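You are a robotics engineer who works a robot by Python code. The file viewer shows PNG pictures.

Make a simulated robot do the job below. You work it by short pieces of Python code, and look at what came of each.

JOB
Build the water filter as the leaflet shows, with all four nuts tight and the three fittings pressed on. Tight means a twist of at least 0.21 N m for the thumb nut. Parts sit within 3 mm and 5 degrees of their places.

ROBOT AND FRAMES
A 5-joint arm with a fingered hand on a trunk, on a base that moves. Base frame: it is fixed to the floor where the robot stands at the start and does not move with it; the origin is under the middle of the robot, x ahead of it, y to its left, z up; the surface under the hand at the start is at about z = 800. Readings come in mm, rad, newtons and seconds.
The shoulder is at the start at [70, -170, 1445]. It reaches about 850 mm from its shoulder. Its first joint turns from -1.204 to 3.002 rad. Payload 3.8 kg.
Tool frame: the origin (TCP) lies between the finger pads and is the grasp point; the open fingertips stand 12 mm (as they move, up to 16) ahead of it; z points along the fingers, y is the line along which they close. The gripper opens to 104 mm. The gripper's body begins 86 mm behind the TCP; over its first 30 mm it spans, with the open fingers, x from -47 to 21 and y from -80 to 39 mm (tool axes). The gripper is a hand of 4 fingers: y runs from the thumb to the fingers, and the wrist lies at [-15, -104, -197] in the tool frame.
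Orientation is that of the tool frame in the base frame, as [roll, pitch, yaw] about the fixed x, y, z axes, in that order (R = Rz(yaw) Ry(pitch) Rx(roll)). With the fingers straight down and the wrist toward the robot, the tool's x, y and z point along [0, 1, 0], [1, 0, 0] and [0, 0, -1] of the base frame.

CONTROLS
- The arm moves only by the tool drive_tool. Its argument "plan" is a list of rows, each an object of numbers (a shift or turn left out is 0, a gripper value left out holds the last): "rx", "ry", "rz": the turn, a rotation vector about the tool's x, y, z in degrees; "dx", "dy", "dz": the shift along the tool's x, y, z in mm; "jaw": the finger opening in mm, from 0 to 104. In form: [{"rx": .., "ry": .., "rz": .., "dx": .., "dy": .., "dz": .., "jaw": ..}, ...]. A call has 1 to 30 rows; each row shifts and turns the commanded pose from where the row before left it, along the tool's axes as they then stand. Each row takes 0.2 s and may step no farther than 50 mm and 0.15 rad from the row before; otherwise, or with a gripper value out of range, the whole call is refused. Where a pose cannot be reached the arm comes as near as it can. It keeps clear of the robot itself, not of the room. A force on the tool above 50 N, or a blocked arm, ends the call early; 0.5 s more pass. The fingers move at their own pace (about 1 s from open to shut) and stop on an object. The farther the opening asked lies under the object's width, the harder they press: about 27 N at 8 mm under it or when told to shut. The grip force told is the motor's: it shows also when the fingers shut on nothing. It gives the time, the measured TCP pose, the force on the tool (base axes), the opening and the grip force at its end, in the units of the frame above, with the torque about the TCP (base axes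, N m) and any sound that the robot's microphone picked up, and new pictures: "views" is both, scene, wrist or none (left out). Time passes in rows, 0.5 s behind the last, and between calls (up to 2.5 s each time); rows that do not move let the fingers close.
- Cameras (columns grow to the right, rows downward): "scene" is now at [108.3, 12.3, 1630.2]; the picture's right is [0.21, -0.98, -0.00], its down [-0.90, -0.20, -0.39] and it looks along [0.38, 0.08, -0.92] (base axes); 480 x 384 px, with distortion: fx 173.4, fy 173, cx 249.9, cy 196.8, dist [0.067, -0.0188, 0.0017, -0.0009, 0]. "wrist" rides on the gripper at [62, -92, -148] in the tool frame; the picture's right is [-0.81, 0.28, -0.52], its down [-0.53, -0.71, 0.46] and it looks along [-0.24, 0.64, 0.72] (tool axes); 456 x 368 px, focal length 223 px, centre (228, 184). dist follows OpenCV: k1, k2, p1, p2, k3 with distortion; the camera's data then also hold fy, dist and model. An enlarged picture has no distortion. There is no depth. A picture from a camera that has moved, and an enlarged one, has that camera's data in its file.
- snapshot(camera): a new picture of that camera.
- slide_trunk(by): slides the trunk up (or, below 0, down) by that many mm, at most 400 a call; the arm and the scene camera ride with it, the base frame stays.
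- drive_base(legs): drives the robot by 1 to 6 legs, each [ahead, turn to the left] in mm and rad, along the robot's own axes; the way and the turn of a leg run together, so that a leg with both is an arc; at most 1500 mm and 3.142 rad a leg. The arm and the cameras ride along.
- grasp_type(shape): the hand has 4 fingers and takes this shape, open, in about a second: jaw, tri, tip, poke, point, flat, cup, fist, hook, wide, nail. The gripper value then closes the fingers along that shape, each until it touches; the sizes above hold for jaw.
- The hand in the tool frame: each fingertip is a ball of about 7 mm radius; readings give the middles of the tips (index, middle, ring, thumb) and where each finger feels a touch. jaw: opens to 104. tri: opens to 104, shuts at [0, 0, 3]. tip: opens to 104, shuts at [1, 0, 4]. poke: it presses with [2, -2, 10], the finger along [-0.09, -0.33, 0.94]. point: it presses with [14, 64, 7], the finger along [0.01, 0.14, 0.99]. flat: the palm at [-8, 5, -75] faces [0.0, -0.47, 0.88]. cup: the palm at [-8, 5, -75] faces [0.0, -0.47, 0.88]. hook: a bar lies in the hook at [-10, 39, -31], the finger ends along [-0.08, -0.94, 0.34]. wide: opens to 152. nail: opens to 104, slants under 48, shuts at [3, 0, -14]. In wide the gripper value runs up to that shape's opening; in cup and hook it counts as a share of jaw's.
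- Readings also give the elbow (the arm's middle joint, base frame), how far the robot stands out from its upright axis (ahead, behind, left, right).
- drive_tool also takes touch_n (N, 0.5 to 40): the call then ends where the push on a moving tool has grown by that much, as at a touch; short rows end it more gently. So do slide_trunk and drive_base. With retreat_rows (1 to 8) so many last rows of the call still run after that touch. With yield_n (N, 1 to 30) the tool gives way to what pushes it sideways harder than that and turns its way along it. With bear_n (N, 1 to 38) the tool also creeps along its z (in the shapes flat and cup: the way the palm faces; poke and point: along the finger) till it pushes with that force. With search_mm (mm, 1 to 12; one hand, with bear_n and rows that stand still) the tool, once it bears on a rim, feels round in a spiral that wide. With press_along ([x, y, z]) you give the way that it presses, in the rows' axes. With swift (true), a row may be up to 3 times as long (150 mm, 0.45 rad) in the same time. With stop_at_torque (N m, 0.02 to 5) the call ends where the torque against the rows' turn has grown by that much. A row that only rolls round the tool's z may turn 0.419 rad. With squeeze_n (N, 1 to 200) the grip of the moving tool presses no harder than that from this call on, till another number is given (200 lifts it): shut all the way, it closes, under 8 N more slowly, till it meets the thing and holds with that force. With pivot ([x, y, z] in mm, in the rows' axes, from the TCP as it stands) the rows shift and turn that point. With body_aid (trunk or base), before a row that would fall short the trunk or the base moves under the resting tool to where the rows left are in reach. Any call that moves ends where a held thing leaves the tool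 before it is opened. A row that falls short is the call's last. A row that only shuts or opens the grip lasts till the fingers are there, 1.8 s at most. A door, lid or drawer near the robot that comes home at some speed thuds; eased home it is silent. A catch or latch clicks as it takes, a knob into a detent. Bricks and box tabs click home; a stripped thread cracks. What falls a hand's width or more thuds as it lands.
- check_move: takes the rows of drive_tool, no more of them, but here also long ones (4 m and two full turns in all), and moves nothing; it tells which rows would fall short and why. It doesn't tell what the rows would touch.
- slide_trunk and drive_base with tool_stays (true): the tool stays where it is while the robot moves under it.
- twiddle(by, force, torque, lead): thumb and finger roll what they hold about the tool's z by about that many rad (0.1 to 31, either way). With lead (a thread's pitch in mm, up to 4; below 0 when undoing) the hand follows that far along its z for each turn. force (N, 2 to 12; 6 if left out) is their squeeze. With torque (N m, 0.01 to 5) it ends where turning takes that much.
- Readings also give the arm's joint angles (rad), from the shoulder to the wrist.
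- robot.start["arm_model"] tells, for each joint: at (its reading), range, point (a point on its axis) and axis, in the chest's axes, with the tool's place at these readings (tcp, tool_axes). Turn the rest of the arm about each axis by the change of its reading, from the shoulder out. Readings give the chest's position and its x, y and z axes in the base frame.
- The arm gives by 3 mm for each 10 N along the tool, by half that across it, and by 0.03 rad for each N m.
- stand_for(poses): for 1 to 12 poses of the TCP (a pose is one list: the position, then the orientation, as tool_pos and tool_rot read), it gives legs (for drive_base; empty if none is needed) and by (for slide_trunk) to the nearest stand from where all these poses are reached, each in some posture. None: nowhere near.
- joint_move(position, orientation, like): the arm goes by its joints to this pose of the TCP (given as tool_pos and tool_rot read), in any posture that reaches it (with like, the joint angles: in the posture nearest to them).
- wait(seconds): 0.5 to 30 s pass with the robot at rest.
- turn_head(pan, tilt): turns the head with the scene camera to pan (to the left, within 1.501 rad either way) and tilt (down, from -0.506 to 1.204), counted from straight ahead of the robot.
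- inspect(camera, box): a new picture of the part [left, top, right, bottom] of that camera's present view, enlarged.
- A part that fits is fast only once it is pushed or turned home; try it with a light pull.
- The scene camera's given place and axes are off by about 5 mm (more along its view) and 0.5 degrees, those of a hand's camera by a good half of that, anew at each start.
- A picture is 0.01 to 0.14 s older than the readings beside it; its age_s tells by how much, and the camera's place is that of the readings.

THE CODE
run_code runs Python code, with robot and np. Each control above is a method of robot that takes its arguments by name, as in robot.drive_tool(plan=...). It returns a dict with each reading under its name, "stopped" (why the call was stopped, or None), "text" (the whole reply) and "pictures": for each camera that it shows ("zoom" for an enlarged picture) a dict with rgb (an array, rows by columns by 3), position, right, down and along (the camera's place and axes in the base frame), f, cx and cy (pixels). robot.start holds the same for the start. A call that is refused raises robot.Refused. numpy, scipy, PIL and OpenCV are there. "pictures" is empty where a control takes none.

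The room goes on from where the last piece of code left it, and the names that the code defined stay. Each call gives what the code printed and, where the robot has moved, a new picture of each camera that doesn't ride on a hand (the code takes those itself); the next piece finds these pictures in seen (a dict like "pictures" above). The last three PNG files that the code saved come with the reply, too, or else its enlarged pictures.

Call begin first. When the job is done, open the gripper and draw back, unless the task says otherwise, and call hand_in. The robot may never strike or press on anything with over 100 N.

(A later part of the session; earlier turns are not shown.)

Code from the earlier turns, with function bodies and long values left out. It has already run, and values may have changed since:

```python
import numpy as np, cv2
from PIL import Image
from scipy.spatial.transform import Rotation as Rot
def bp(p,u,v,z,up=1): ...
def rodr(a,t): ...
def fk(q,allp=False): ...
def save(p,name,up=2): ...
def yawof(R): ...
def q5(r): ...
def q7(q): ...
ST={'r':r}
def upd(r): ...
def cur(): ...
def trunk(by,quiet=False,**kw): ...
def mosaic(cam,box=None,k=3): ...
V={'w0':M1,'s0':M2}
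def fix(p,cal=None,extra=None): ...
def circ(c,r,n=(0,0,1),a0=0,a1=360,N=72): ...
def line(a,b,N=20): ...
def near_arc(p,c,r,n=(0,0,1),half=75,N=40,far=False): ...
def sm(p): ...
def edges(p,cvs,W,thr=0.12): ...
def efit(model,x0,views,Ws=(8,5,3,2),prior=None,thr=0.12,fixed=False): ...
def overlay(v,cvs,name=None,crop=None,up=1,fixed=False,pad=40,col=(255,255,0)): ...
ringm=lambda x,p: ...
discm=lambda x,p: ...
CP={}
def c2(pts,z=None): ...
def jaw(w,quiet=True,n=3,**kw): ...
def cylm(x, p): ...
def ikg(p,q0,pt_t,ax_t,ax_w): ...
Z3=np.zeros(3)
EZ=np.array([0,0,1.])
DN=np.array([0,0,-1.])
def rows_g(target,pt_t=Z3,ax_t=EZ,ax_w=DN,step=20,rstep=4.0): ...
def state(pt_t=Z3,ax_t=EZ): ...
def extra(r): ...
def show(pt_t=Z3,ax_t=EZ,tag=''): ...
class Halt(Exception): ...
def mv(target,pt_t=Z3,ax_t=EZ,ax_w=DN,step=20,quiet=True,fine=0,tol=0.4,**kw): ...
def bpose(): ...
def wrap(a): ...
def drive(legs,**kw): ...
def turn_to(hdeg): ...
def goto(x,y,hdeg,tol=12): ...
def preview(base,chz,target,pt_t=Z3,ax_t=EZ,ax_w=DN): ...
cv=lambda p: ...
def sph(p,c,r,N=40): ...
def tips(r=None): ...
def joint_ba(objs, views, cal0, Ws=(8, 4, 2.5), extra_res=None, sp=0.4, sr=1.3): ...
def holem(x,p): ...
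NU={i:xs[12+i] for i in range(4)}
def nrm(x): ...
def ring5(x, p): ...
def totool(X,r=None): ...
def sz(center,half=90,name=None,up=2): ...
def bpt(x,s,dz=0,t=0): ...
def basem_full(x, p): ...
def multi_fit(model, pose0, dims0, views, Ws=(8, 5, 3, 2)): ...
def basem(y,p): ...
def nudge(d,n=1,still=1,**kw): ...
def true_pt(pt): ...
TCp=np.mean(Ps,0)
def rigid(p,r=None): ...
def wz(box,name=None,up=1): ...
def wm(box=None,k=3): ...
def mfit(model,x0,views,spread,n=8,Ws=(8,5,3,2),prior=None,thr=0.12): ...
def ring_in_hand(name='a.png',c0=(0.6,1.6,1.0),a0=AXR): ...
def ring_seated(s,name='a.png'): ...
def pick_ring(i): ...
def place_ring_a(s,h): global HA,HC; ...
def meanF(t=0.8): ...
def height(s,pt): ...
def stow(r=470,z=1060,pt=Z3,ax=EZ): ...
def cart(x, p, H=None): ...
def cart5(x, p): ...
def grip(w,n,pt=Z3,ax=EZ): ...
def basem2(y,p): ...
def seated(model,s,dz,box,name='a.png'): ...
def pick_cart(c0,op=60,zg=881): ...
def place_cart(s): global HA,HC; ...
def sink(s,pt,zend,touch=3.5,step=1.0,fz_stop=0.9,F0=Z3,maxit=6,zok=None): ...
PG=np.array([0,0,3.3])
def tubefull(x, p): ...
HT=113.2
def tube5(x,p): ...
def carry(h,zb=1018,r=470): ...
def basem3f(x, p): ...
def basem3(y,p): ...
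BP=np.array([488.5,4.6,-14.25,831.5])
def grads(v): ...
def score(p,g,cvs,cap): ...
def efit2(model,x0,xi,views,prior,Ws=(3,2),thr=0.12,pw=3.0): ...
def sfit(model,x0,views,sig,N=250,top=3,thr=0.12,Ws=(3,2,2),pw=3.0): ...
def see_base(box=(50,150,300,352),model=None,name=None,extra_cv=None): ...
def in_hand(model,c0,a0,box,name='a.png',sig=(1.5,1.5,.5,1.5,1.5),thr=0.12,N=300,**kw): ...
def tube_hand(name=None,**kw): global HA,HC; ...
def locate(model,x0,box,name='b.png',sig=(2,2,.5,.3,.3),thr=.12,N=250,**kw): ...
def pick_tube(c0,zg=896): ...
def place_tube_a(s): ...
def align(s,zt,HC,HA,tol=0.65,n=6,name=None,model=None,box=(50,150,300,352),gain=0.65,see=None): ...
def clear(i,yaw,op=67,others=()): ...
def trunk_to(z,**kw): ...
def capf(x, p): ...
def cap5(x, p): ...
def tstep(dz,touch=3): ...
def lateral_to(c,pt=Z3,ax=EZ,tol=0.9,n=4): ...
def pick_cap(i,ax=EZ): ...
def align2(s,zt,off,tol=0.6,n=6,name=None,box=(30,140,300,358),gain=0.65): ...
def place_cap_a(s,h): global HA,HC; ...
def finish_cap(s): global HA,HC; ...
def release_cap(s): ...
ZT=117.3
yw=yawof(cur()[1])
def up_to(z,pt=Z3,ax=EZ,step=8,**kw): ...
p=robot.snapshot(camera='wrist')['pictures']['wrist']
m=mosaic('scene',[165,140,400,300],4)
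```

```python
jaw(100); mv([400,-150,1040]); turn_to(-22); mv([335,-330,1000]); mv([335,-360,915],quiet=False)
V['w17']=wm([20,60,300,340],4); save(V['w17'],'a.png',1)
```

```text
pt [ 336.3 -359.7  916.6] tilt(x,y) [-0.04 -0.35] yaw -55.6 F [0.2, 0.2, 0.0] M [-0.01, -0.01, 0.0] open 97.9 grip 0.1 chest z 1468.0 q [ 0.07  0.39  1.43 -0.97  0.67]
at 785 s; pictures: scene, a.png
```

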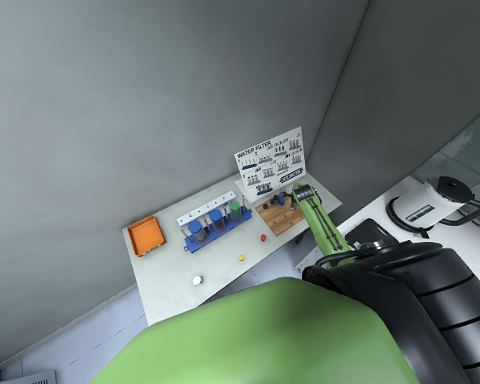

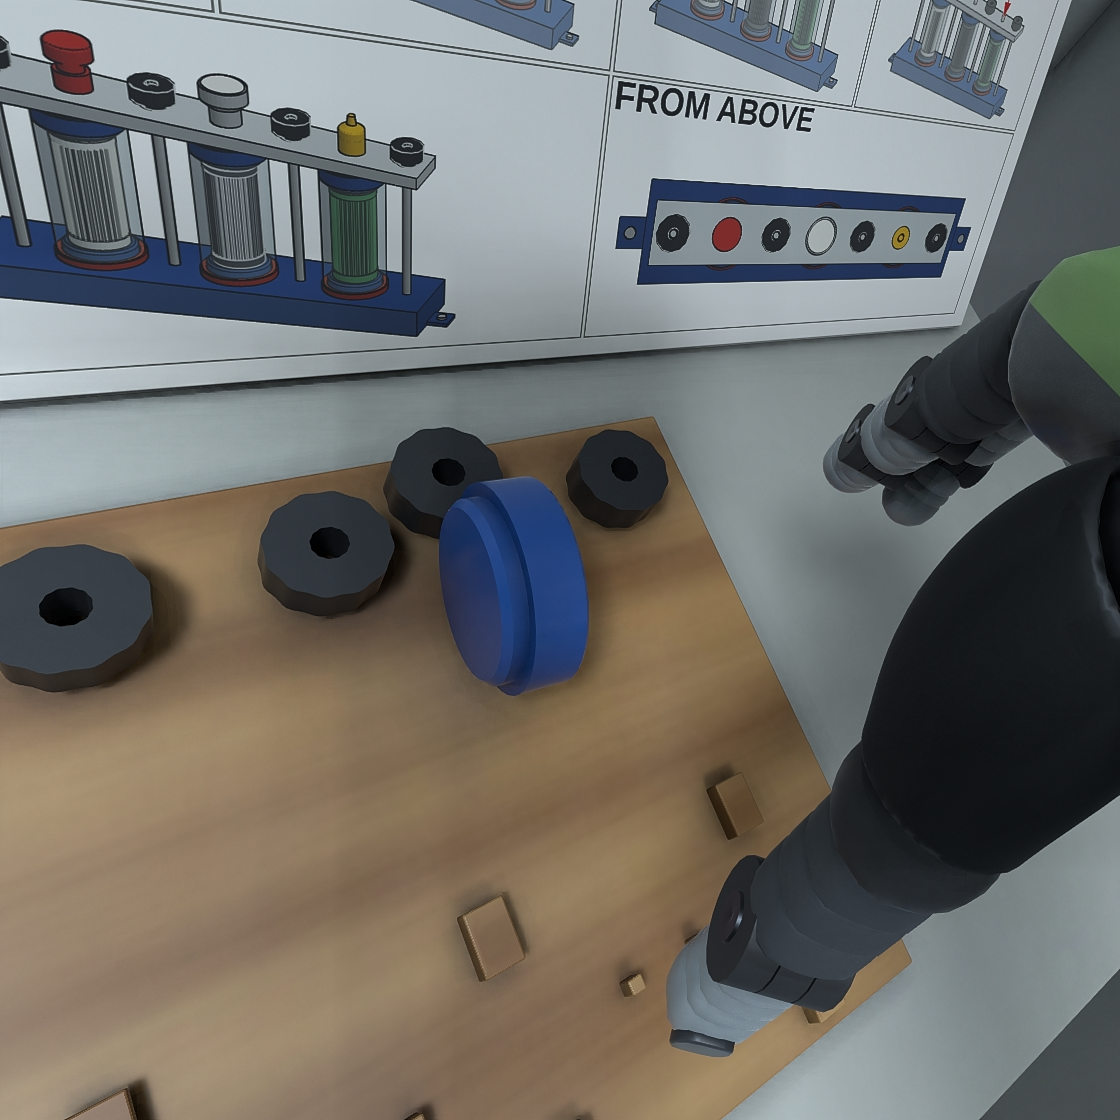

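```python
def capE(x,p): # centre of the body's underside, azimuth of the axis (toward the cap's top) in deg, elevation deg
    a,e=np.radians(x[3]),np.radians(x[4]); n=np.array([np.cos(a)*np.cos(e),np.sin(a)*np.cos(e),np.sin(e)]); c=x[:3]
    def arc(c,r,lo,hi):
        X,T=circ(c,r,n,N=90); v=p['position']-c; v-=n*(v@n); v/=np.linalg.norm(v); ang=np.degrees(np.arccos(np.clip((X-c)@v/r,-1,1))); k=np.argsort(ang)[lo:hi]; k=np.sort(k); return X[k],T[k]
    return [arc(c,28.2,0,45),arc(c+13*n,28.2,0,40),circ(c-6*n,22.5,n,N=60),arc(c,24.3,0,36)]
z=V['w17']; pf=fix(z)
c0=bp(pf,497,588,836.2); print(c0)
x,q=sfit(capE,[*c0,-100,0],[z],[2,2,.5,5,1],N=600); print(x,q); CE=x
for i,u in enumerate([(66,607),(329,542),(448,471),(624,468)]):
    c=bp(pf,*u,827); y_,q=efit(holem,[*c,4.23],[z],Ws=(4,2),prior=[3,3,.05,.05]); print('nut',i,y_,q,'was',NU[i][:2]); NU[i]=y_
overlay(z,lambda p:capE(CE,p),'a.png',[380,420,700,720],2.5)
```

```text
[ 399.42 -344.48  836.2 ]
[ 399.69 -342.98  836.29 -100.11    0.07] (0.16, 0.76, 0.91)
nut 0 [ 432.47 -264.02  827.      4.37] (0.22, 0.88) was [ 429.39 -267.25]
nut 1 [ 428.86 -315.9   827.      4.34] (0.06, 1.08) was [ 424.84 -306.46]
nut 2 [ 438.75 -351.46  827.      4.33] (0.04, 1.12) was [ 429.3  -348.27]
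nut 3 [ 423.61 -402.06  827.      4.33] (0.04, 1.08) was [ 424.25 -401.24]
at 785 s; pictures: a.png
```

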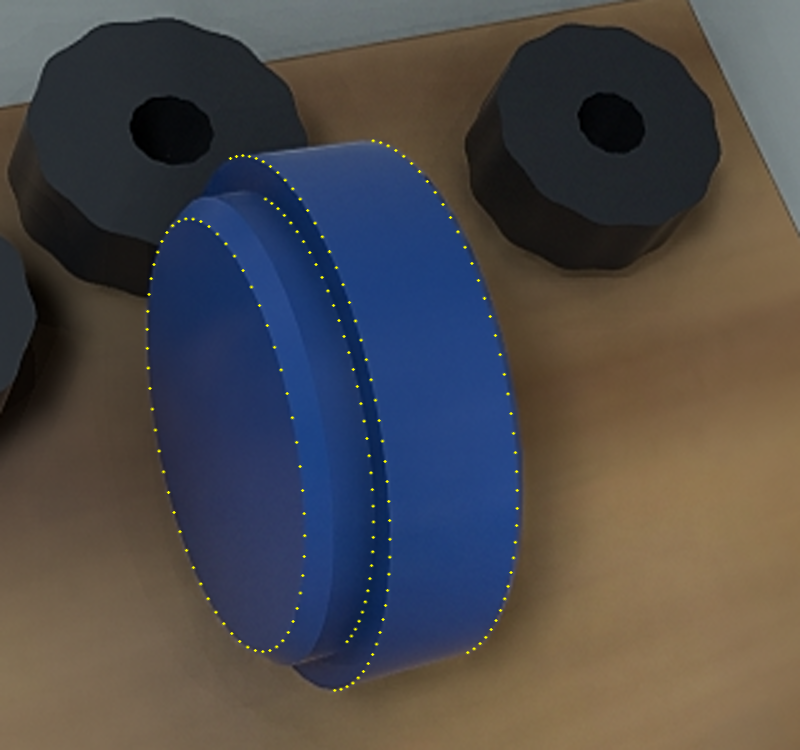

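```python
EY=np.array([0,1.,0])
def dirv(az,el=0): a,e=np.radians(az),np.radians(el); return np.array([np.cos(a)*np.cos(e),np.sin(a)*np.cos(e),np.sin(e)])
nE=dirv(CE[3]); GE=CE[:3]+4*nE+[0,0,9]
def preview2(h,chz,target,pt_t,ax_t,ax_w,q0=None,base=None):
    b=bpose() if base is None else base; Rc=rodr(EZ,np.radians(h)); c=np.array([b[0],b[1],chz]); rel=Rc.T@(np.array(target)-c)
    q,e=ikg(rel,q5(ST['r']) if q0 is None else q0,np.array(pt_t),np.array(ax_t),Rc.T@ax_w); p,R,ps=fk(q,True); Rw=Rc@R; pw=c+Rc@p
    print(f'h {h} cz {chz} e {e:.1f} q {q} z {Rw[:,2]} y {Rw[:,1]} elbow {(c+Rc@ps[2]).round()} wrist {(c+Rc@ps[3]).round()} cam {(pw+Rw@TCp).round()}')
for h in (-22,-15,-10):
    for cz in (1340,1300): preview2(h,cz,GE,PG,EY,nE)
print()
for h in (-22,-15):
  for az in (-45,-55,-70):
    preview2(h,1320,[368,-290,842],PG,EY,dirv(az,28))
```

```text
h -22 cz 1340 e 59.1 q [ 0.08  0.4   1.58 -1.05  1.59] z [ 0.55  0.08 -0.83] y [-0.08 -0.99 -0.15] elbow [  12. -161. 1032.] wrist [ 272. -278. 1029.] cam [ 361. -297. 1028.]
h -22 cz 1300 e 52.3 q [ 0.08  0.43  1.7  -1.18  1.61] z [ 0.55  0.06 -0.83] y [-0.09 -0.99 -0.13] elbow [   8. -168.  995.] wrist [ 272. -271. 1026.] cam [ 362. -291. 1026.]
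h -15 cz 1340 e 44.8 q [ 0.06  0.51  1.61 -1.27  1.66] z [ 0.4   0.06 -0.91] y [-0.12 -0.99 -0.12] elbow [  34. -186. 1046.] wrist [ 307. -269. 1045.] cam [ 395. -290. 1029.]
h -15 cz 1300 e 36.1 q [ 0.05  0.54  1.73 -1.38  1.69] z [ 0.41  0.03 -0.91] y [-0.13 -0.99 -0.1 ] elbow [  31. -195. 1011.] wrist [ 307. -260. 1040.] cam [ 395. -283. 1025.]
h -10 cz 1340 e 30.5 q [ 0.02  0.57  1.61 -1.38  1.72] z [ 0.3   0.04 -0.95] y [-0.15 -0.99 -0.08] elbow [  53. -200. 1056.] wrist [ 332. -259. 1048.] cam [ 417. -282. 1023.]
h -10 cz 1300 e 20.6 q [ 0.02  0.61  1.73 -1.48  1.75] z [ 0.32  0.   -0.95] y [-0.16 -0.99 -0.06] elbow [  49. -209. 1022.] wrist [ 331. -249. 1041.] cam [ 416. -273. 1019.]

h -22 cz 1320 e 0.0 q [-0.23  0.41  1.7  -0.29  0.8 ] z [ 0.58 -0.04 -0.82] y [ 0.62 -0.62  0.47] elbow [ -80. -127. 1011.] wrist [ 179. -229.  952.] cam [ 256. -178.  943.]
h -22 cz 1320 e 0.0 q [-0.24  0.43  1.57 -0.01  1.07] z [ 0.74  0.09 -0.67] y [ 0.51 -0.72  0.47] elbow [ -84. -129. 1013.] wrist [ 160. -242.  918.] cam [ 236. -194.  936.]
h -22 cz 1320 e 0.0 q [-0.07  0.35  0.98  0.82  1.42] z [ 0.95  0.25 -0.17] y [ 0.3  -0.83  0.47] elbow [ -24. -126.  999.] wrist [ 145. -261.  814.] cam [ 197. -221.  878.]
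h -15 cz 1320 e 0.0 q [-0.33  0.62  1.47  0.22  1.27] z [ 0.73  0.24 -0.64] y [ 0.62 -0.62  0.47] elbow [ -79. -188. 1049.] wrist [ 153. -284.  913.] cam [ 218. -223.  934.]
h -15 cz 1320 e 0.0 q [-0.21  0.53  1.13  0.69  1.46] z [ 0.86  0.37 -0.35] y [ 0.51 -0.72  0.47] elbow [ -43. -171. 1027.] wrist [ 142. -298.  851.] cam [ 196. -244.  902.]
h -15 cz 1320 e 0.0 q [0.23 0.38 0.2  1.49 1.59] z [0.93 0.37 0.06] y [ 0.3  -0.83  0.47] elbow [  98. -161. 1019.] wrist [ 154. -284.  768.] cam [ 186. -244.  844.]
at 785 s; pictures: none, as the robot has not moved
```

```python
q_f=np.array([-0.08,0.62,1.63,-1.65,1.7])
for h in (-8,-6,-4,-2):
    for cz in (1340,1300,1280): preview2(h,cz,GE,PG,EZ,DN,q_f)
print()
for h in (-6,-4):
    for cz in (1320,1290): preview2(h,cz,GE,PG,EY,dirv(-97),q_f)
print()
for h in (-25,):
  for az in (-30,-35,-40):
    preview2(h,1320,[368,-285,842],PG,EY,dirv(az,28))
```

```text
h -8 cz 1340 e 0.0 q [ 0.04  0.58  1.58 -1.32  1.14] z [-0. -0. -1.] y [ 0.35 -0.94 -0.  ] elbow [  69. -200. 1057.] wrist [ 349. -254. 1046.] cam [ 425. -239.  997.]
h -8 cz 1300 e 0.0 q [ 0.08  0.6   1.67 -1.52  1.23] z [ 0. -0. -1.] y [ 0.23 -0.97  0.  ] elbow [  79. -208. 1024.] wrist [ 361. -249. 1046.] cam [ 438. -243.  997.]
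h -8 cz 1280 e 0.0 q [ 0.11  0.61  1.71 -1.61  1.26] z [ 0. -0. -1.] y [ 0.17 -0.99  0.  ] elbow [  87. -212. 1008.] wrist [ 367. -246. 1046.] cam [ 445. -246.  997.]
h -6 cz 1340 e 0.0 q [ 0.02  0.61  1.58 -1.37  1.25] z [ 0. -0. -1.] y [ 0.27 -0.96  0.  ] elbow [  76. -205. 1062.] wrist [ 357. -250. 1046.] cam [ 434. -241.  997.]
h -6 cz 1300 e 0.0 q [ 0.07  0.63  1.66 -1.59  1.35] z [ 0. -0. -1.] y [ 0.11 -0.99  0.  ] elbow [  90. -213. 1029.] wrist [ 372. -245. 1046.] cam [ 450. -248.  997.]
h -6 cz 1280 e 0.0 q [ 0.11  0.64  1.69 -1.69  1.39] z [ 0. -0. -1.] y [ 0.04 -1.    0.  ] elbow [  98. -216. 1012.] wrist [ 380. -243. 1046.] cam [ 457. -252.  997.]
h -4 cz 1340 e 0.0 q [ 0.01  0.63  1.57 -1.44  1.38] z [ 0.  0. -1.] y [ 0.16 -0.99 -0.  ] elbow [  86. -209. 1067.] wrist [ 368. -246. 1046.] cam [ 445. -246.  997.]
h -4 cz 1300 e 0.0 q [ 0.08  0.65  1.63 -1.68  1.5 ] z [ 0. -0. -1.] y [-0.04 -1.    0.  ] elbow [ 105. -214. 1032.] wrist [ 388. -242. 1046.] cam [ 465. -257.  997.]
h -4 cz 1280 e 0.0 q [ 0.13  0.65  1.65 -1.79  1.55] z [-0. -0. -1.] y [-0.14 -0.99  0.  ] elbow [ 117. -216. 1016.] wrist [ 399. -241. 1046.] cam [ 473. -264.  997.]
h -2 cz 1340 e 0.0 q [ 0.02  0.65  1.54 -1.54  1.53] z [-0. -0. -1.] y [-0. -1.  0.] elbow [ 102. -210. 1070.] wrist [ 384. -242. 1046.] cam [ 461. -255.  997.]
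h -2 cz 1300 e 0.0 q [ 0.14  0.65  1.55 -1.82  1.7 ] z [-0.  0. -1.] y [-0.29 -0.96  0.  ] elbow [ 132. -211. 1036.] wrist [ 415. -243. 1046.] cam [ 485. -277.  997.]
h -2 cz 1280 e 0.0 q [ 0.22  0.64  1.51 -1.96  1.81] z [-0. -0. -1.] y [-0.47 -0.88  0.  ] elbow [ 154. -211. 1021.] wrist [ 435. -248. 1046.] cam [ 497. -295.  997.]

h -6 cz 1320 e 8.0 q [-0.04  0.65  1.68 -1.45  1.76] z [ 0.26 -0.01 -0.97] y [-0.12 -0.99 -0.02] elbow [  60. -214. 1048.] wrist [ 343. -242. 1040.] cam [ 428. -264. 1012.]
h -6 cz 1290 e 0.0 q [-0.01  0.66  1.75 -1.57  1.73] z [ 0.23 -0.03 -0.97] y [-0.12 -0.99 -0.  ] elbow [  67. -219. 1022.] wrist [ 351. -236. 1037.] cam [ 435. -258. 1007.]
h -4 cz 1320 e 1.0 q [-0.05  0.67  1.68 -1.49  1.78] z [ 0.22 -0.02 -0.97] y [-0.12 -0.99 -0.  ] elbow [  68. -217. 1052.] wrist [ 352. -237. 1038.] cam [ 436. -259. 1008.]
h -4 cz 1290 e 0.0 q [ 0.1   0.65  1.64 -1.74  1.56] z [ 0.02 -0.   -1.  ] y [-0.12 -0.99 -0.  ] elbow [ 110. -215. 1024.] wrist [ 393. -241. 1046.] cam [ 469. -262.  998.]

h -25 cz 1320 e 0.0 q [-0.17  0.28  1.76 -0.47  0.31] z [ 0.41 -0.23 -0.88] y [ 0.76 -0.44  0.47] elbow [-61. -91. 994.] wrist [ 199. -205.  970.] cam [ 266. -155.  933.]
h -25 cz 1320 e 0.0 q [-0.17  0.29  1.75 -0.46  0.42] z [ 0.44 -0.19 -0.88] y [ 0.72 -0.51  0.47] elbow [-64. -93. 995.] wrist [ 196. -207.  968.] cam [ 267. -158.  938.]
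h -25 cz 1320 e 0.0 q [-0.18  0.3   1.74 -0.43  0.53] z [ 0.48 -0.14 -0.86] y [ 0.68 -0.57  0.47] elbow [-67. -95. 996.] wrist [ 192. -210.  964.] cam [ 267. -161.  941.]
at 785 s; pictures: none, as the robot has not moved
```

```python
up_to(1025,step=15); jaw(46); turn_to(-4.5); print(np.degrees(bpose()[2]))
mv([420,-290,1025],step=10); mv([*GE[:2],1018],PG,step=6,quiet=False)
assert -102<yawof(cur()[1])<-84
trunk(890-cur()[0][2],True); show(PG)
x,q=locate(capE,CE,[120,170,300,315],'a.png',sig=(1.5,1.5,.5,2,.5))
```

```text
-4.542402201959498
 pt [ 399.5 -349.1 1017.2] tilt(x,y) [ 0.11 -0.04] yaw -92.0 F [-0.1, -0.3, -0.1] M [0.01, 0.01, 0.0] open 46.6 grip 0.2 chest z 1468.0 q [ 0.09  0.65  1.64 -1.68  1.48]  
 pt [ 398.7 -348.1  888.4] tilt(x,y) [0.12 0.09] yaw -91.9 F [0.4, 0.2, -0.1] M [0.01, -0.01, 0.02] open 46.6 grip 0.1 chest z 1340.7 q [ 0.09  0.64  1.63 -1.67  1.48]  
located [ 398.32 -343.35  836.31  -99.87   -0.15] (0.19, 0.71, 0.82)
at 798 s; pictures: scene, a.png
```

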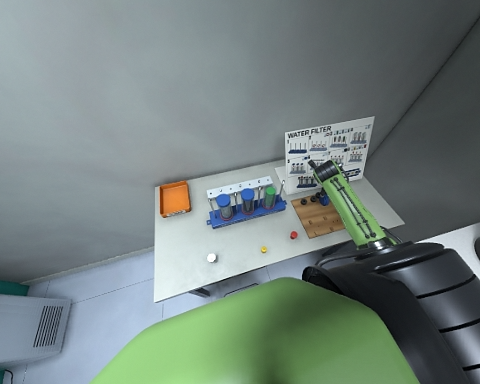

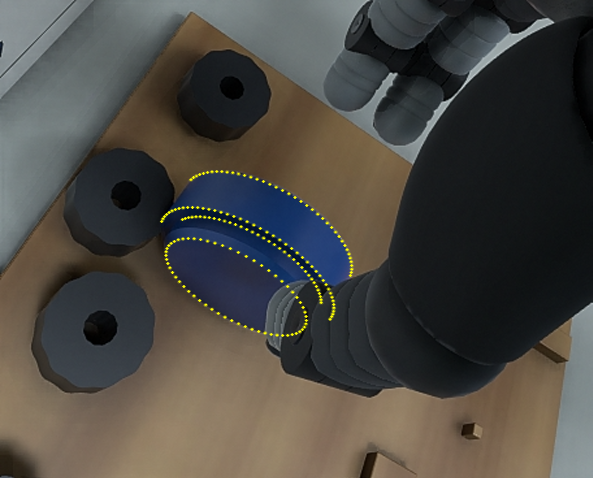

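```python
GE=x[:3]+4*dirv(x[3])+[0,0,9]
lateral_to(GE[:2],PG); p,R=cur()
r=trunk(846-(p+R@PG)[2],True,touch_n=3); show(PG); assert not r['stopped']
grip(0,14,PG); jaw(0); show(PG)
trunk(28,True); show(PG)
z=wz([130,160,300,297],'a.png',1.5)
```

```text
pt [ 399.1 -347.4  846.8] tilt(x,y) [0.18 0.08] yaw -92.4 F [0.5, 0.1, -0.5] M [0.0, 0.01, 0.01] open 46.6 grip 0.1 chest z 1298.7 q [ 0.09  0.64  1.64 -1.68  1.49]  
grip pt [ 398.9 -347.6  846.3] tilt(x,y) [0.06 0.09] yaw -92.4 F [0.5, 0.0, -0.9] M [0.0, -0.01, 0.0] open 16.0 grip 14.1 chest z 1298.7 q [ 0.09  0.64  1.64 -1.68  1.49]  ['mean force: [-0.03, -0.22, 0.11]', 'touch: [[8.8, 10.1, 2.9], [-7.9, 8.2, 4.0], -, [0.3, -11.1, 3.4]]']
 pt [ 398.9 -347.6  846.3] tilt(x,y) [0.06 0.09] yaw -92.4 F [0.0, -1.2, 0.0] M [0.02, 0.0, -0.04] open 16.0 grip 13.6 chest z 1298.7 q [ 0.09  0.64  1.63 -1.68  1.49]  ['mean force: [-0.08, -0.32, 0.1]', 'touch: [[8.7, 10.5, 2.8], [-8.3, 7.5, 3.9], -, [0.2, -11.2, 2.8]]']
 pt [ 398.9 -347.3  874.6] tilt(x,y) [-0.   -0.03] yaw -92.4 F [-0.4, 0.3, -0.5] M [-0.01, 0.02, 0.0] open 16.0 grip 13.7 chest z 1324.8 q [ 0.09  0.64  1.64 -1.69  1.49]  ['touch: [[9.5, 9.9, 2.6], [-8.7, 7.8, 4.4], -, [-0.3, -11.2, 3.1]]']
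at 808 s; pictures: scene, a.png
```

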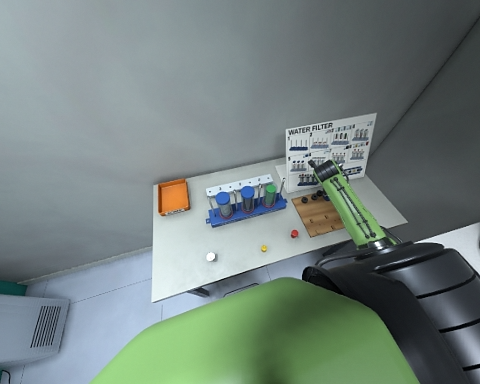

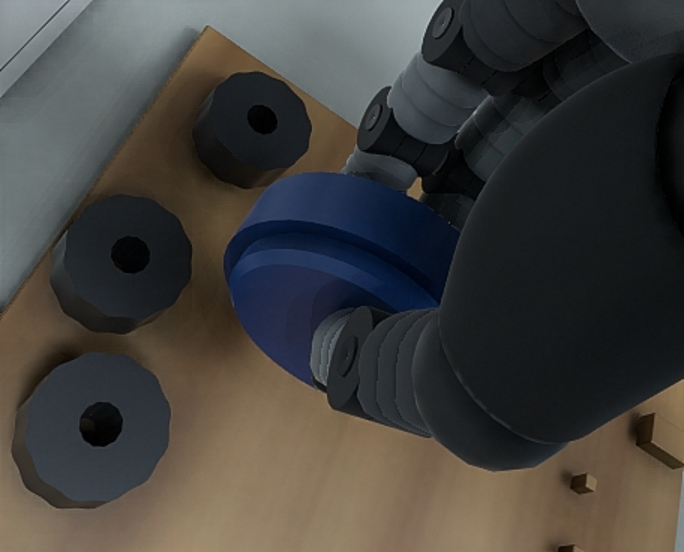

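```python
trunk(35,True)
mv([370,-270,900],step=5); mv([362,-170,900],step=5); mv([362,-55,900],step=6,quiet=False)
drive([[-85,0]]); show(); print(bpose())
for az in (-8,-14,-20): preview2(np.degrees(bpose()[2]),1370,[375,-55,836],PG,EY,dirv(az,30))
```

```text
pt [360.6 -54.9 898.6] tilt(x,y) [0.   0.18] yaw -12.3 F [-0.3, 1.1, -1.2] M [-0.02, -0.01, -0.02] open 15.0 grip 13.6 chest z 1358.2 q [-0.34  0.14  2.25 -1.27  0.23]  ['touch: [[10.0, 9.6, 4.0], [-7.2, 7.8, 3.8], -, [-0.4, -12.1, 3.3]]']
 pt [278.3 -46.8 898.7] tilt(x,y) [0.   0.18] yaw -12.4 F [0.9, -0.3, -0.3] M [0.01, 0.01, -0.02] open 14.8 grip 13.9 chest z 1358.0 q [-0.34  0.14  2.25 -1.27  0.23]  ['touch: [[9.6, 9.9, 4.0], [-8.8, 7.3, 4.0], -, [-0.8, -11.5, 3.1]]']
[-72.1  174.2   -0.08]
h -4.571403515435345 cz 1370 e 0.0 q [-0.3   0.11  1.68 -0.21  0.17] z [ 0.5  -0.02 -0.86] y [ 0.86 -0.12  0.5 ] elbow [ -89.  -32. 1039.] wrist [183. -54. 957.] cam [227.  20. 924.]
h -4.571403515435345 cz 1370 e 0.0 q [-0.3   0.12  1.66 -0.18  0.29] z [ 0.52  0.05 -0.85] y [ 0.84 -0.21  0.5 ] elbow [ -90.  -36. 1039.] wrist [181. -58. 953.] cam [228.  17. 929.]
h -4.571403515435345 cz 1370 e 0.0 q [-0.3   0.13  1.64 -0.13  0.42] z [ 0.55  0.12 -0.83] y [ 0.81 -0.3   0.5 ] elbow [ -91.  -39. 1040.] wrist [177. -62. 946.] cam [228.  13. 931.]
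at 824 s; pictures: scene
```

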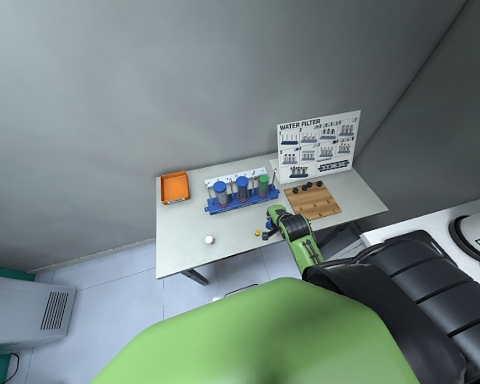

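```python
mv([362,-55,895],step=6)
az=-9
mv([364,-55,880],PG,EY,dirv(az,25),step=5,quiet=False); mv([364,-55,855],PG,EY,dirv(az,45),step=5,quiet=False); print(cur()[1], ST['r']['elbow'])
r=mv([364,-55,824],PG,EY,dirv(az,45),step=1.2,touch_n=2.5,quiet=False); print(tips())
z=wz([130,160,320,313],'a.png',1.5); sz([350,-55,830],70,'b.png',1.4)
```

```text
pt [362.3 -55.9 881.1] tilt(x,y) [51.26 -8.19] yaw -9.1 F [-0.8, -0.2, -0.4] M [0.0, 0.04, -0.02] open 15.0 grip 14.4 chest z 1358.9 q [-0.33  0.15  1.96 -0.54  0.23]  ['touch: [[9.1, 8.7, 3.1], [-7.7, 7.1, 4.2], -, [0.9, -12.3, 3.4]]']
 pt [365.4 -56.3 853.3] tilt(x,y) [39.91 -6.35] yaw -9.0 F [0.6, -0.5, -0.5] M [-0.01, 0.03, -0.02] open 15.0 grip 13.7 chest z 1358.9 q [-0.36  0.14  1.62  0.18  0.24]  ['touch: [[8.5, 9.6, 3.1], [-8.1, 7.5, 4.3], -, [0.3, -12.2, 2.9]]']
[[ 0.06  0.7   0.71]
 [ 0.99 -0.11  0.03]
 [ 0.1   0.71 -0.7 ]] [-109.7, -41.5, 1036.2]
!! pt [364.3 -54.  835.9] tilt(x,y) [40.03 -6.18] yaw -8.8 F [-0.4, -0.6, 1.2] M [-0.01, -0.01, -0.02] open 16.0 grip 14.1 chest z 1358.8 q [-0.34  0.13  1.54  0.24  0.21] STOP stopped in row 18: the force on the tool changed by as much as was asked; the commanded pose now lies on the row's line, as far along as the tool got ['touch: [[10.2, 9.2, 2.7], [-7.7, 8.1, 4.1], -, [0.0, -11.5, 2.8]]', "stopped in row 18: the force on the tool changed by as much as was asked; the commanded pose now lies on the row's line, as far along as the tool got"]
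[[374.36 -47.29 846.45]
 [371.42 -64.25 843.65]
 [310.96 -79.5  879.55]
 [352.64 -51.31 824.87]]
at 835 s; pictures: scene, a.png, b.png
```

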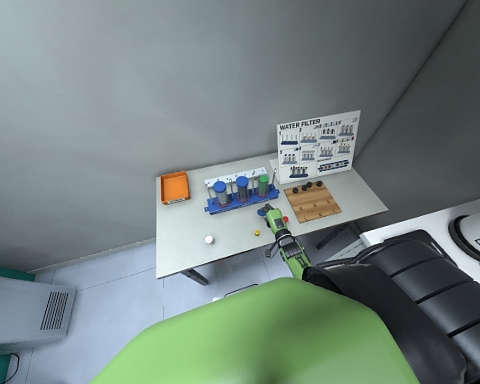

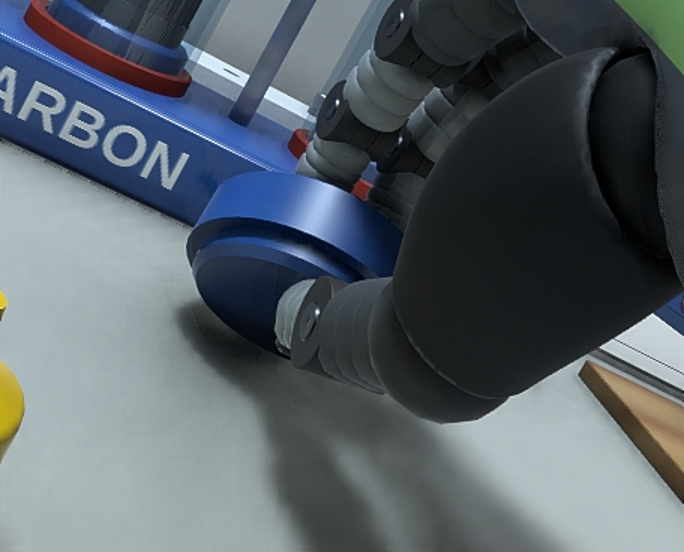

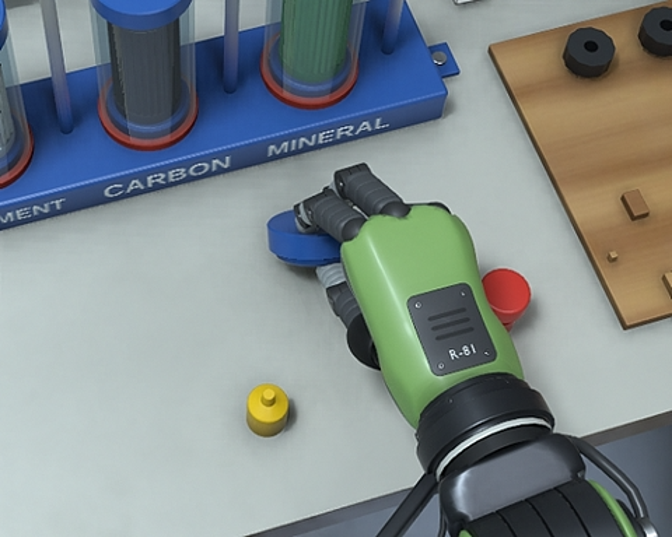

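```python
upd(robot.drive_tool(plan=[dict(jaw=20),dict(jaw=24),dict(jaw=28),dict(jaw=32),dict(jaw=36),dict(jaw=40),{},{}])); show(PG); print(tips()[3])
z1=wz([130,160,320,313])
ST['pt'],ST['ax']=PG,EY
r=nudge((-5,.7,-(tips()[3][2]-811.5)),n=6,touch_n=3); show(PG); print(tips()[3])
z2=wz([130,160,320,313])
Image.fromarray(np.hstack([z1['rgb'],z2['rgb']])).save('a.png')
```

```text
pt [364.2 -54.1 835.7] tilt(x,y) [40.71  0.96] yaw -8.9 F [0.1, 0.0, 0.3] M [-0.01, 0.01, 0.0] open 39.8 grip 0.1 chest z 1358.9 q [-0.34  0.13  1.54  0.23  0.21]  ['mean force: [-0.11, -0.07, 0.17]']
[344.34 -51.21 816.63]
 pt [358.1 -54.1 830.2] tilt(x,y) [40.71  0.96] yaw -8.9 F [0.2, -0.4, -0.2] M [-0.06, 0.0, -0.04] open 39.9 grip 0.2 chest z 1358.9 q [-0.35  0.13  1.53  0.26  0.21]  
[338.24 -51.21 811.13]
at 840 s; pictures: scene, a.png
```

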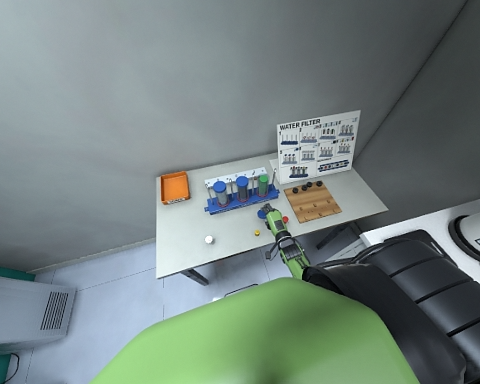

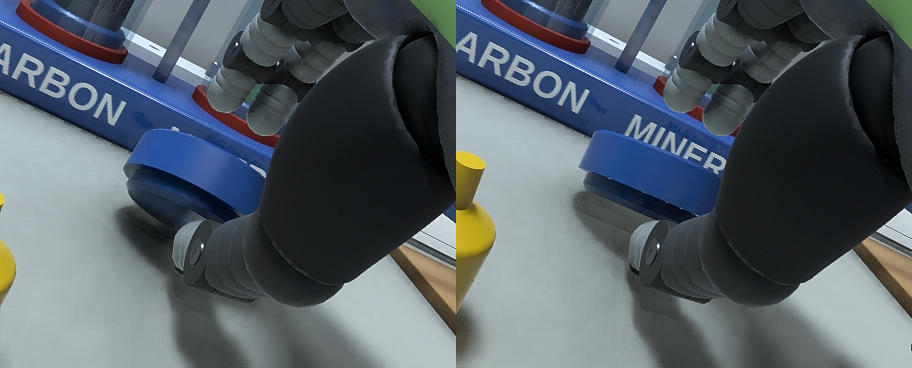

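```python
r=nudge((-20,3,0),n=16,touch_n=4); show(PG)
z1=wz([130,160,320,313])
nudge((-6,1,12),n=4); nudge((0,0,45),n=6)
mv([345,-55,900],PG,EY,dirv(-9,22),step=8); jaw(72); mv([362,-55,880],step=6,quiet=False)
z2=wz([110,170,300,323])
Image.fromarray(np.hstack([z1['rgb'],z2['rgb']])).save('a.png')
```

```text
pt [339.7 -52.4 830.4] tilt(x,y) [40.88  1.67] yaw -9.0 F [0.7, -0.6, 0.9] M [0.0, -0.02, -0.03] open 39.9 grip 0.0 chest z 1358.9 q [-0.4   0.14  1.56  0.28  0.23]  
 pt [360.2 -58.5 880.4] tilt(x,y) [ 0.24 -0.11] yaw -12.7 F [0.8, -0.2, 0.0] M [0.01, -0.03, 0.01] open 72.3 grip 0.1 chest z 1358.9 q [-0.1   0.12  1.98 -1.24  0.19]
at 852 s; pictures: scene, a.png
```

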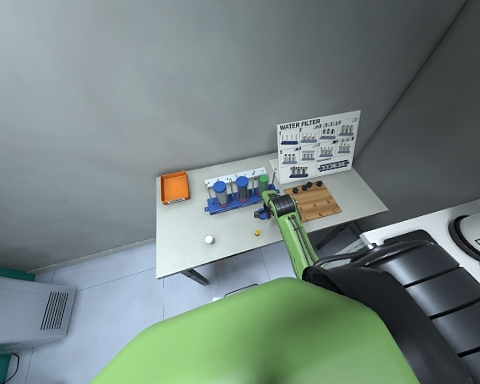

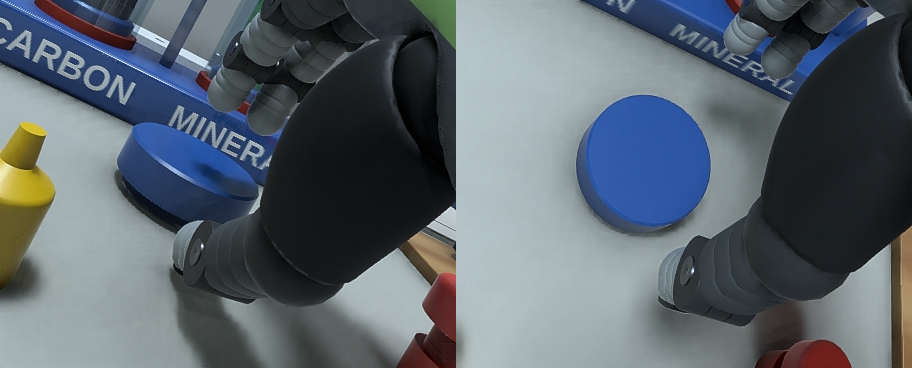

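```python
z=wz([110,170,300,323]); c0=bp(fix(z),191,160,820); print(c0)
x,q=sfit(cap5,[*c0[:2],806.6,0,0],[z],[2,2,.7,.3,.3]); print(x,q); assert q[1]>.6
c=x[:2]-(cur()[1]@np.array([0,1.0,0]))[:2]
mv([*c,840],step=5); lateral_to(c); show()
r=nudge((0,0,816.3-cur()[0][2]),n=16,touch_n=2.5); show(); assert not r['stopped']
grip(30,15); jaw(30); c0=totool([*x[:2],x[2]])
nudge((0,0,30),n=8); show()
HC,HA=in_hand(cap5,[0,1.5,c0[2]],EZ,[140,170,292,292],sig=(1.5,1.5,1,2.5,2.5),N=400)
```

```text
[371.34 -52.44 820.  ]
[373.59 -54.37 806.36   0.02   0.01] (0.07, 0.9, 0.97)
 pt [372.8 -53.7 840.1] tilt(x,y) [-0.29  0.17] yaw -11.2 F [-0.3, 0.5, 0.5] M [0.04, -0.02, 0.02] open 72.3 grip 0.0 chest z 1358.9 q [-0.07  0.09  1.82 -1.11  0.15]  
 pt [372.7 -53.9 815.1] tilt(x,y) [-0.31  0.06] yaw -10.6 F [-0.7, 0.9, 0.0] M [-0.02, -0.02, 0.03] open 72.3 grip 0.0 chest z 1358.9 q [-0.08  0.08  1.73 -1.02  0.14]  
grip pt [372.8 -53.8 815.1] tilt(x,y) [-0.31  0.06] yaw -10.6 F [0.6, 0.0, 0.2] M [-0.02, 0.0, -0.02] open 48.0 grip 15.1 chest z 1358.9 q [-0.08  0.08  1.73 -1.02  0.14]  ['mean force: [0.02, -0.1, 0.24]', 'touch: [[8.0, 27.3, 4.4], [-7.2, 26.1, 4.3], -, [0.4, -28.1, 3.4]]']
 pt [373.  -53.7 845.7] tilt(x,y) [-0.27 -0.01] yaw -11.1 F [0.1, -0.7, 0.5] M [0.01, -0.02, 0.0] open 48.0 grip 14.8 chest z 1358.9 q [-0.07  0.09  1.84 -1.13  0.15]  ['touch: [[7.9, 27.1, 5.0], [-8.0, 26.1, 4.1], -, [0.9, -27.7, 3.1]]']
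in hand [375.06 -53.76 837.65  -0.42  -1.18] (0.07, 0.55, 0.59) tool [0.35 2.07 8.04] [ 1.33  0.65 99.99]
at 863 s; pictures: scene, a.png
```

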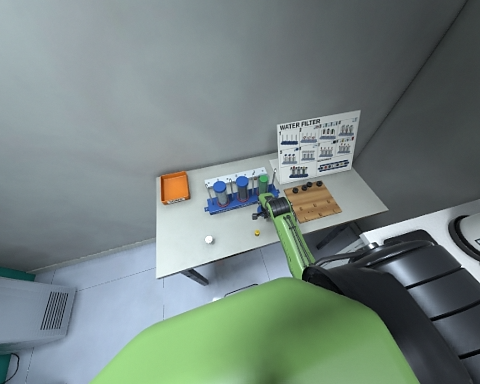

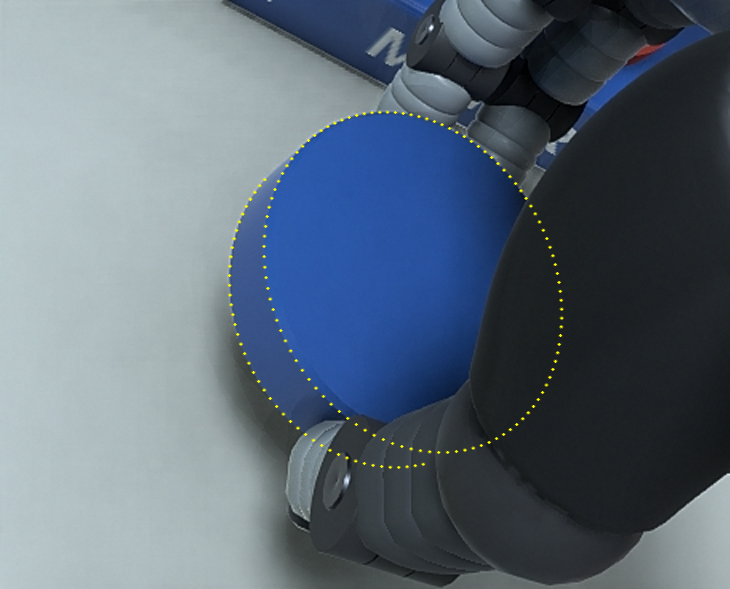

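```python
trunk(30,True); trunk(30,True); up_to(940,HC,HA,step=6); show(HC,HA); up_to(1012,HC,HA,step=6)
HC,HA=in_hand(cap5,HC,HA,[140,170,292,292],None,sig=(1,1,1,2,2))
s=-100
mv(bpt(BP,s,180),HC,HA,step=6); mv(bpt(BP,s,ZT+45),HC,HA,step=6,quiet=False)
y,q=see_base((30,160,288,368)); z=ST['zb']
x,q2=sfit(tube5,[*bpt(y,s,5.),0,0],[z],[.7,.7,.3,.4,.4],thr=.06); off=(x[:3]+HT*nrm(x[3:5]/100)-bpt(y,s))[:3]; print('tube top rel',off,q,q2)
HC,HA=in_hand(cap5,HC,HA,[140,170,292,292],None,sig=(1,1,.7,2,2))
r=mv(bpt(BP,s,ZT+13),HC,HA,step=4,touch_n=3,quiet=False); assert not r['stopped']
align2(s,ZT+10.5,off[:2],name='a.png')
```

```text
pt [374.5 -53.4 941.4] tilt(x,y) [ 0.11 -0.  ] yaw -10.7 F [-0.4, 0.8, -0.2] M [-0.01, -0.04, 0.0] open 48.0 grip 15.2 chest z 1415.5 q [-0.05  0.1   1.98 -1.29  0.14]  ['touch: [[8.3, 27.1, 4.1], [-6.8, 26.0, 4.5], -, [1.8, -28.3, 3.7]]']
in hand [ 375.34  -54.81 1011.57    1.09    1.68] (0.09, 0.58, 0.57) tool [-0.14  1.82  8.31] [ -0.67   0.36 100.  ]
 pt [479.1 -96.1 993.3] tilt(x,y) [-0.18  0.02] yaw -18.2 F [0.0, 0.3, 0.8] M [-0.01, -0.01, 0.01] open 46.8 grip 15.1 chest z 1415.5 q [ 0.3   0.14  1.72 -1.4   0.24]  ['touch: [[8.7, 27.8, 4.2], [-8.9, 25.1, 4.2], -, [0.8, -28.4, 2.5]]']
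tube top rel [  0.52  -0.33 118.27] (0.3, 0.22, 0.27) (0.15, 0.47, 0.6)
in hand [478.9  -96.05 993.46   0.49   0.02] (0.08, 0.55, 0.6) tool [-0.1   1.65  8.13] [ -0.77   0.2  100.  ]
 pt [479.6 -94.3 960.9] tilt(x,y) [ 0.6  -0.11] yaw -17.4 F [-0.4, 0.1, 0.8] M [-0.03, 0.03, 0.01] open 46.8 grip 14.8 chest z 1415.5 q [ 0.26  0.14  1.65 -1.27  0.24]  ['touch: [[7.7, 26.9, 3.6], [-8.7, 26.3, 4.3], -, [0.5, -28.3, 2.9]]']
  base [487.44   3.77 -14.23 831.86] (0.19, 0.2, 0.26) err [-1.14 -1.77 -1.23] tilt [ 0.6  -0.11]
  base [488.97   3.83 -14.2  831.53] (0.2, 0.27, 0.26) err [ 1.22 -0.51 -1.85] tilt [ 0.51 -0.02]
  base [488.19   4.34 -14.26 832.39] (0.49, 0.23, 0.26) err [-0.21  0.1   0.31] tilt [ 0.51 -0.02]
at 879 s; pictures: scene, a.png
```

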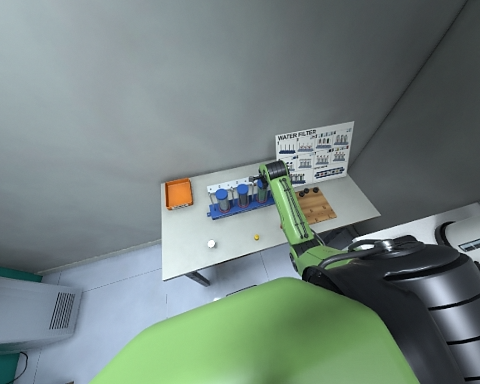

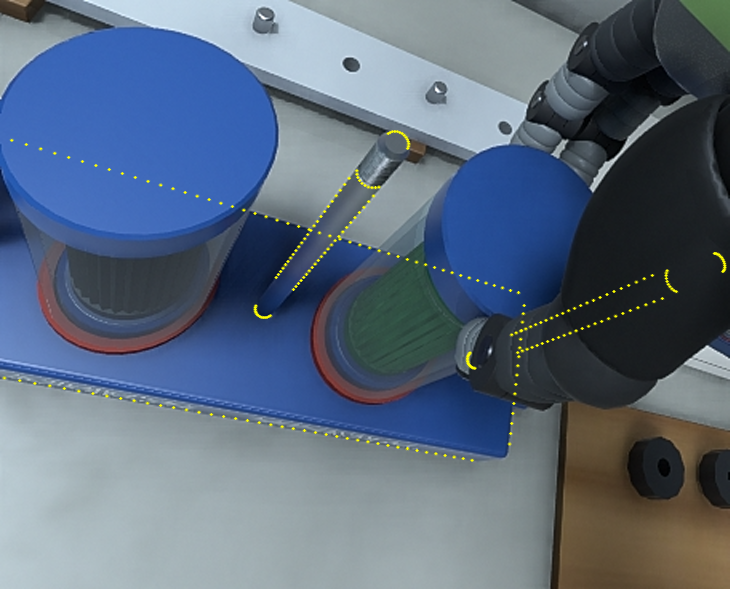

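```python
ok=finish_cap(-100); print(ok)
if ok:
    trunk_to(1450); up_to(1070); mv([560,-10,1060]); mv([600,-20,1010],quiet=False)
    V['w18']=wm([0,100,330,368]); save(V['w18'],'c.png',1)
```

```text
at [ -0.59   1.44 118.28] F [-0.05 -0.23  1.19] M [ 0.04  0.03 -0.01] stopped True
seated
 pt [478.4 -93.5 949.8] tilt(x,y) [0.54 0.09] yaw -17.4 F [-0.1, -1.4, 2.1] M [0.04, 0.03, -0.01] open 46.8 grip 15.2 chest z 1415.5 q [ 0.26  0.14  1.62 -1.24  0.24]  ['mean force: [-0.05, -0.23, 1.19]', 'touch: [[8.0, 25.7, 4.3], [-7.3, 25.6, 2.9], -, [1.1, -28.0, 3.5]]']
in hand [478.21 -93.38 949.94  -0.77   0.41] (0.11, 0.56, 0.59) tool [-0.04  1.41  7.97] [-1.36  0.2  99.99]
rel [0.71 0.29 0.11]
cap seated rel [ 0.6   0.43 -0.58] [ 0.35 -0.15] (0.09, 0.85, 0.87)
True
 pt [ 600.   -18.7 1008.9] tilt(x,y) [0.16 0.22] yaw -2.7 F [-0.3, -0.2, 0.4] M [0.0, -0.01, 0.02] open 68.7 grip 0.1 chest z 1447.5 q [ 0.64 -0.02  1.09 -1.07 -0.02]
at 892 s; pictures: scene, b.png, a.png, c.png
```

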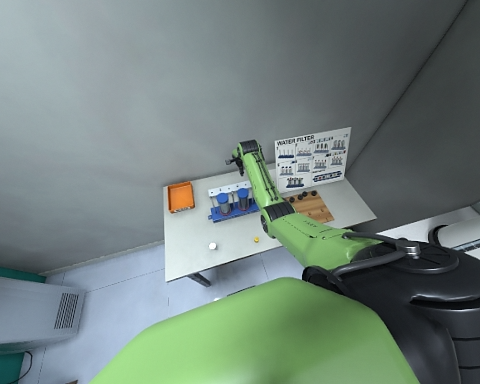

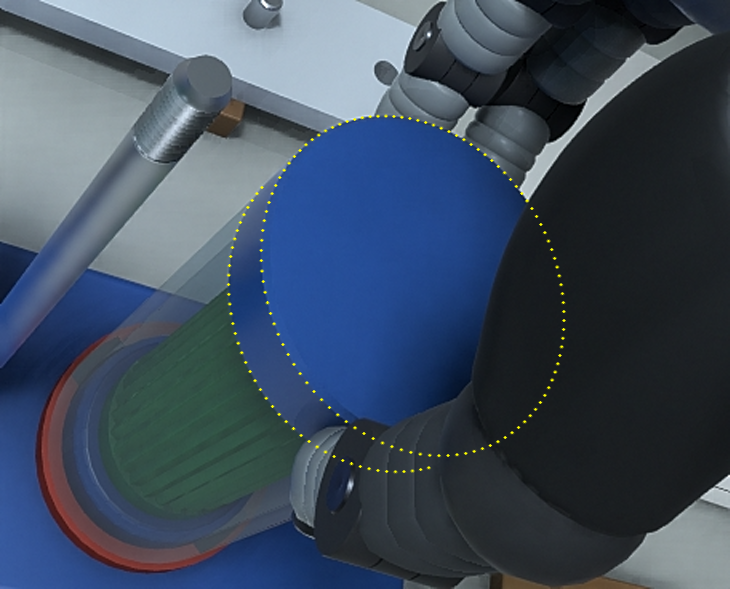

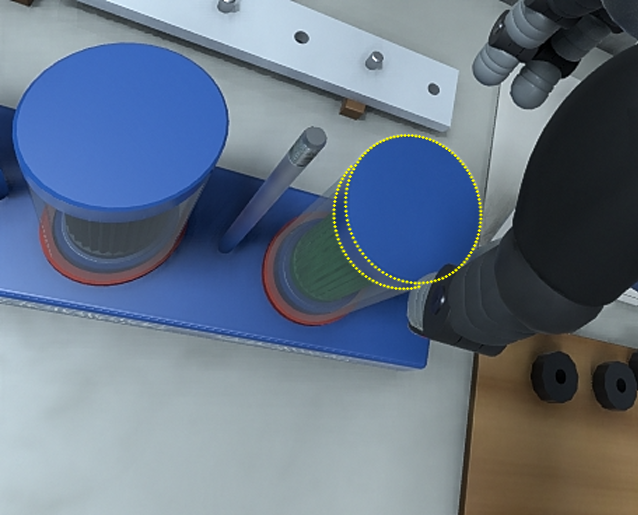

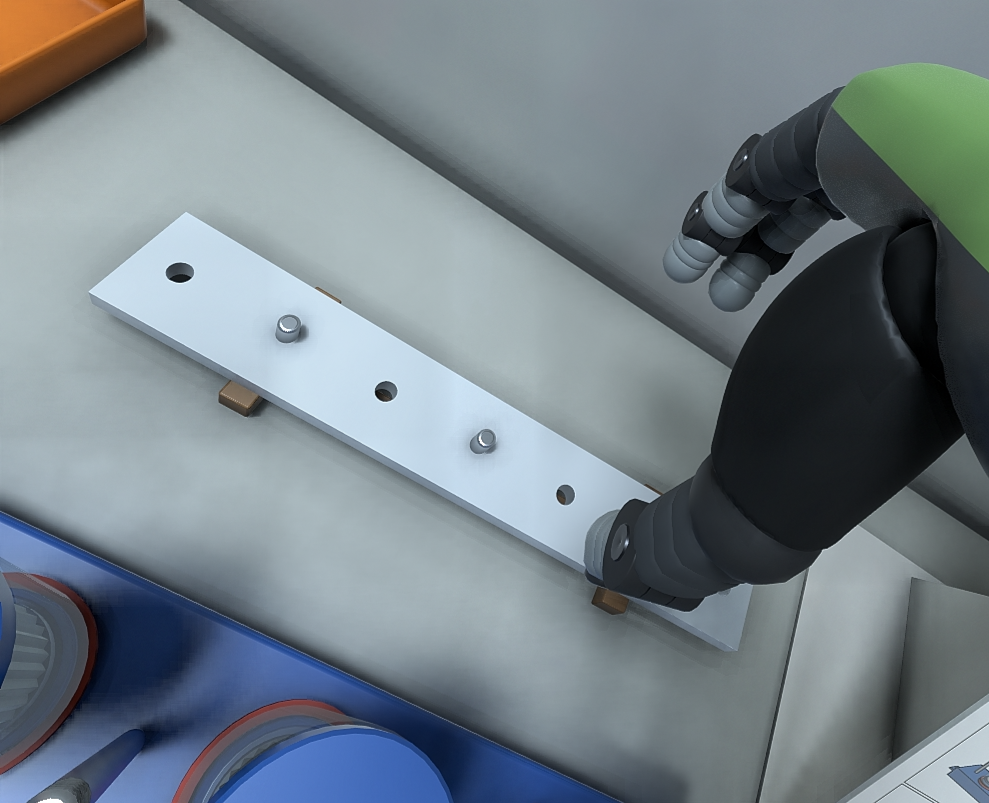

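```python
def barR(x): return Rot.from_euler('ZYX',[x[3]/150,x[4]/100,x[5]/150]).as_matrix()   # columns: across (away), along (left), up
def barf(x,p): # centre top(3), yaw*150, pitch*100, roll*150, | L,W,T,rh
    R=barR(x); c=x[:3]; L,W,T,rh=x[6:10]; P=lambda t,s,h=0:c+R@np.array([t,s,h])
    o=[line(P(W,-L+3),P(W,L-3),80),line(P(-W,-L+3),P(-W,L-3),80),line(P(-W,-L+3,-T),P(-W,L-3,-T),60),line(P(-W+2,L),P(W-2,L),16),line(P(-W+2,-L),P(W-2,-L),16)]
    return o+[circ(P(0,s),rh,R[:,2],N=24) for s in (150,50,-50,-150)]
x0=[629.5,-8.7,826,-14.3,0,0]
x,q=sfit(barf,x0+[168,25,12,4.67],[V['w18']],[1,1,.7,.4,.1,.1,1.5,.7,1.5,.1],N=500); print(x,q)
d,P_,m=multi_fit(barf,x[:6],x[6:],[V[k] for k in ['w0','w1','w6','w8','w18']],Ws=(5,3,2)); print(d,m); print(P_)
BARD=d; BARP=P_[-1]
overlay(V['w18'],lambda p:barf(np.r_[BARP,d],p),'a.png',[60,180,800,680],1.5)
```

```text
[628.7   -7.81 826.94 -14.14   0.    -0.01 167.97  24.95  11.48   4.78] (0.05, 0.82, 0.85)
[167.97  24.92  11.64   4.73] 0.06160065856783595
[[629.29 -10.1  827.65 -14.41  -0.66  -0.56]
 [627.48  -8.53 827.3  -14.27  -0.31  -0.08]
 [628.    -7.25 826.54 -14.29  -0.25  -0.03]
 [627.72  -9.06 827.39 -14.33  -0.35  -0.19]
 [628.68  -7.77 826.99 -14.17  -0.29  -0.12]]
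at 892 s; pictures: a.png
```

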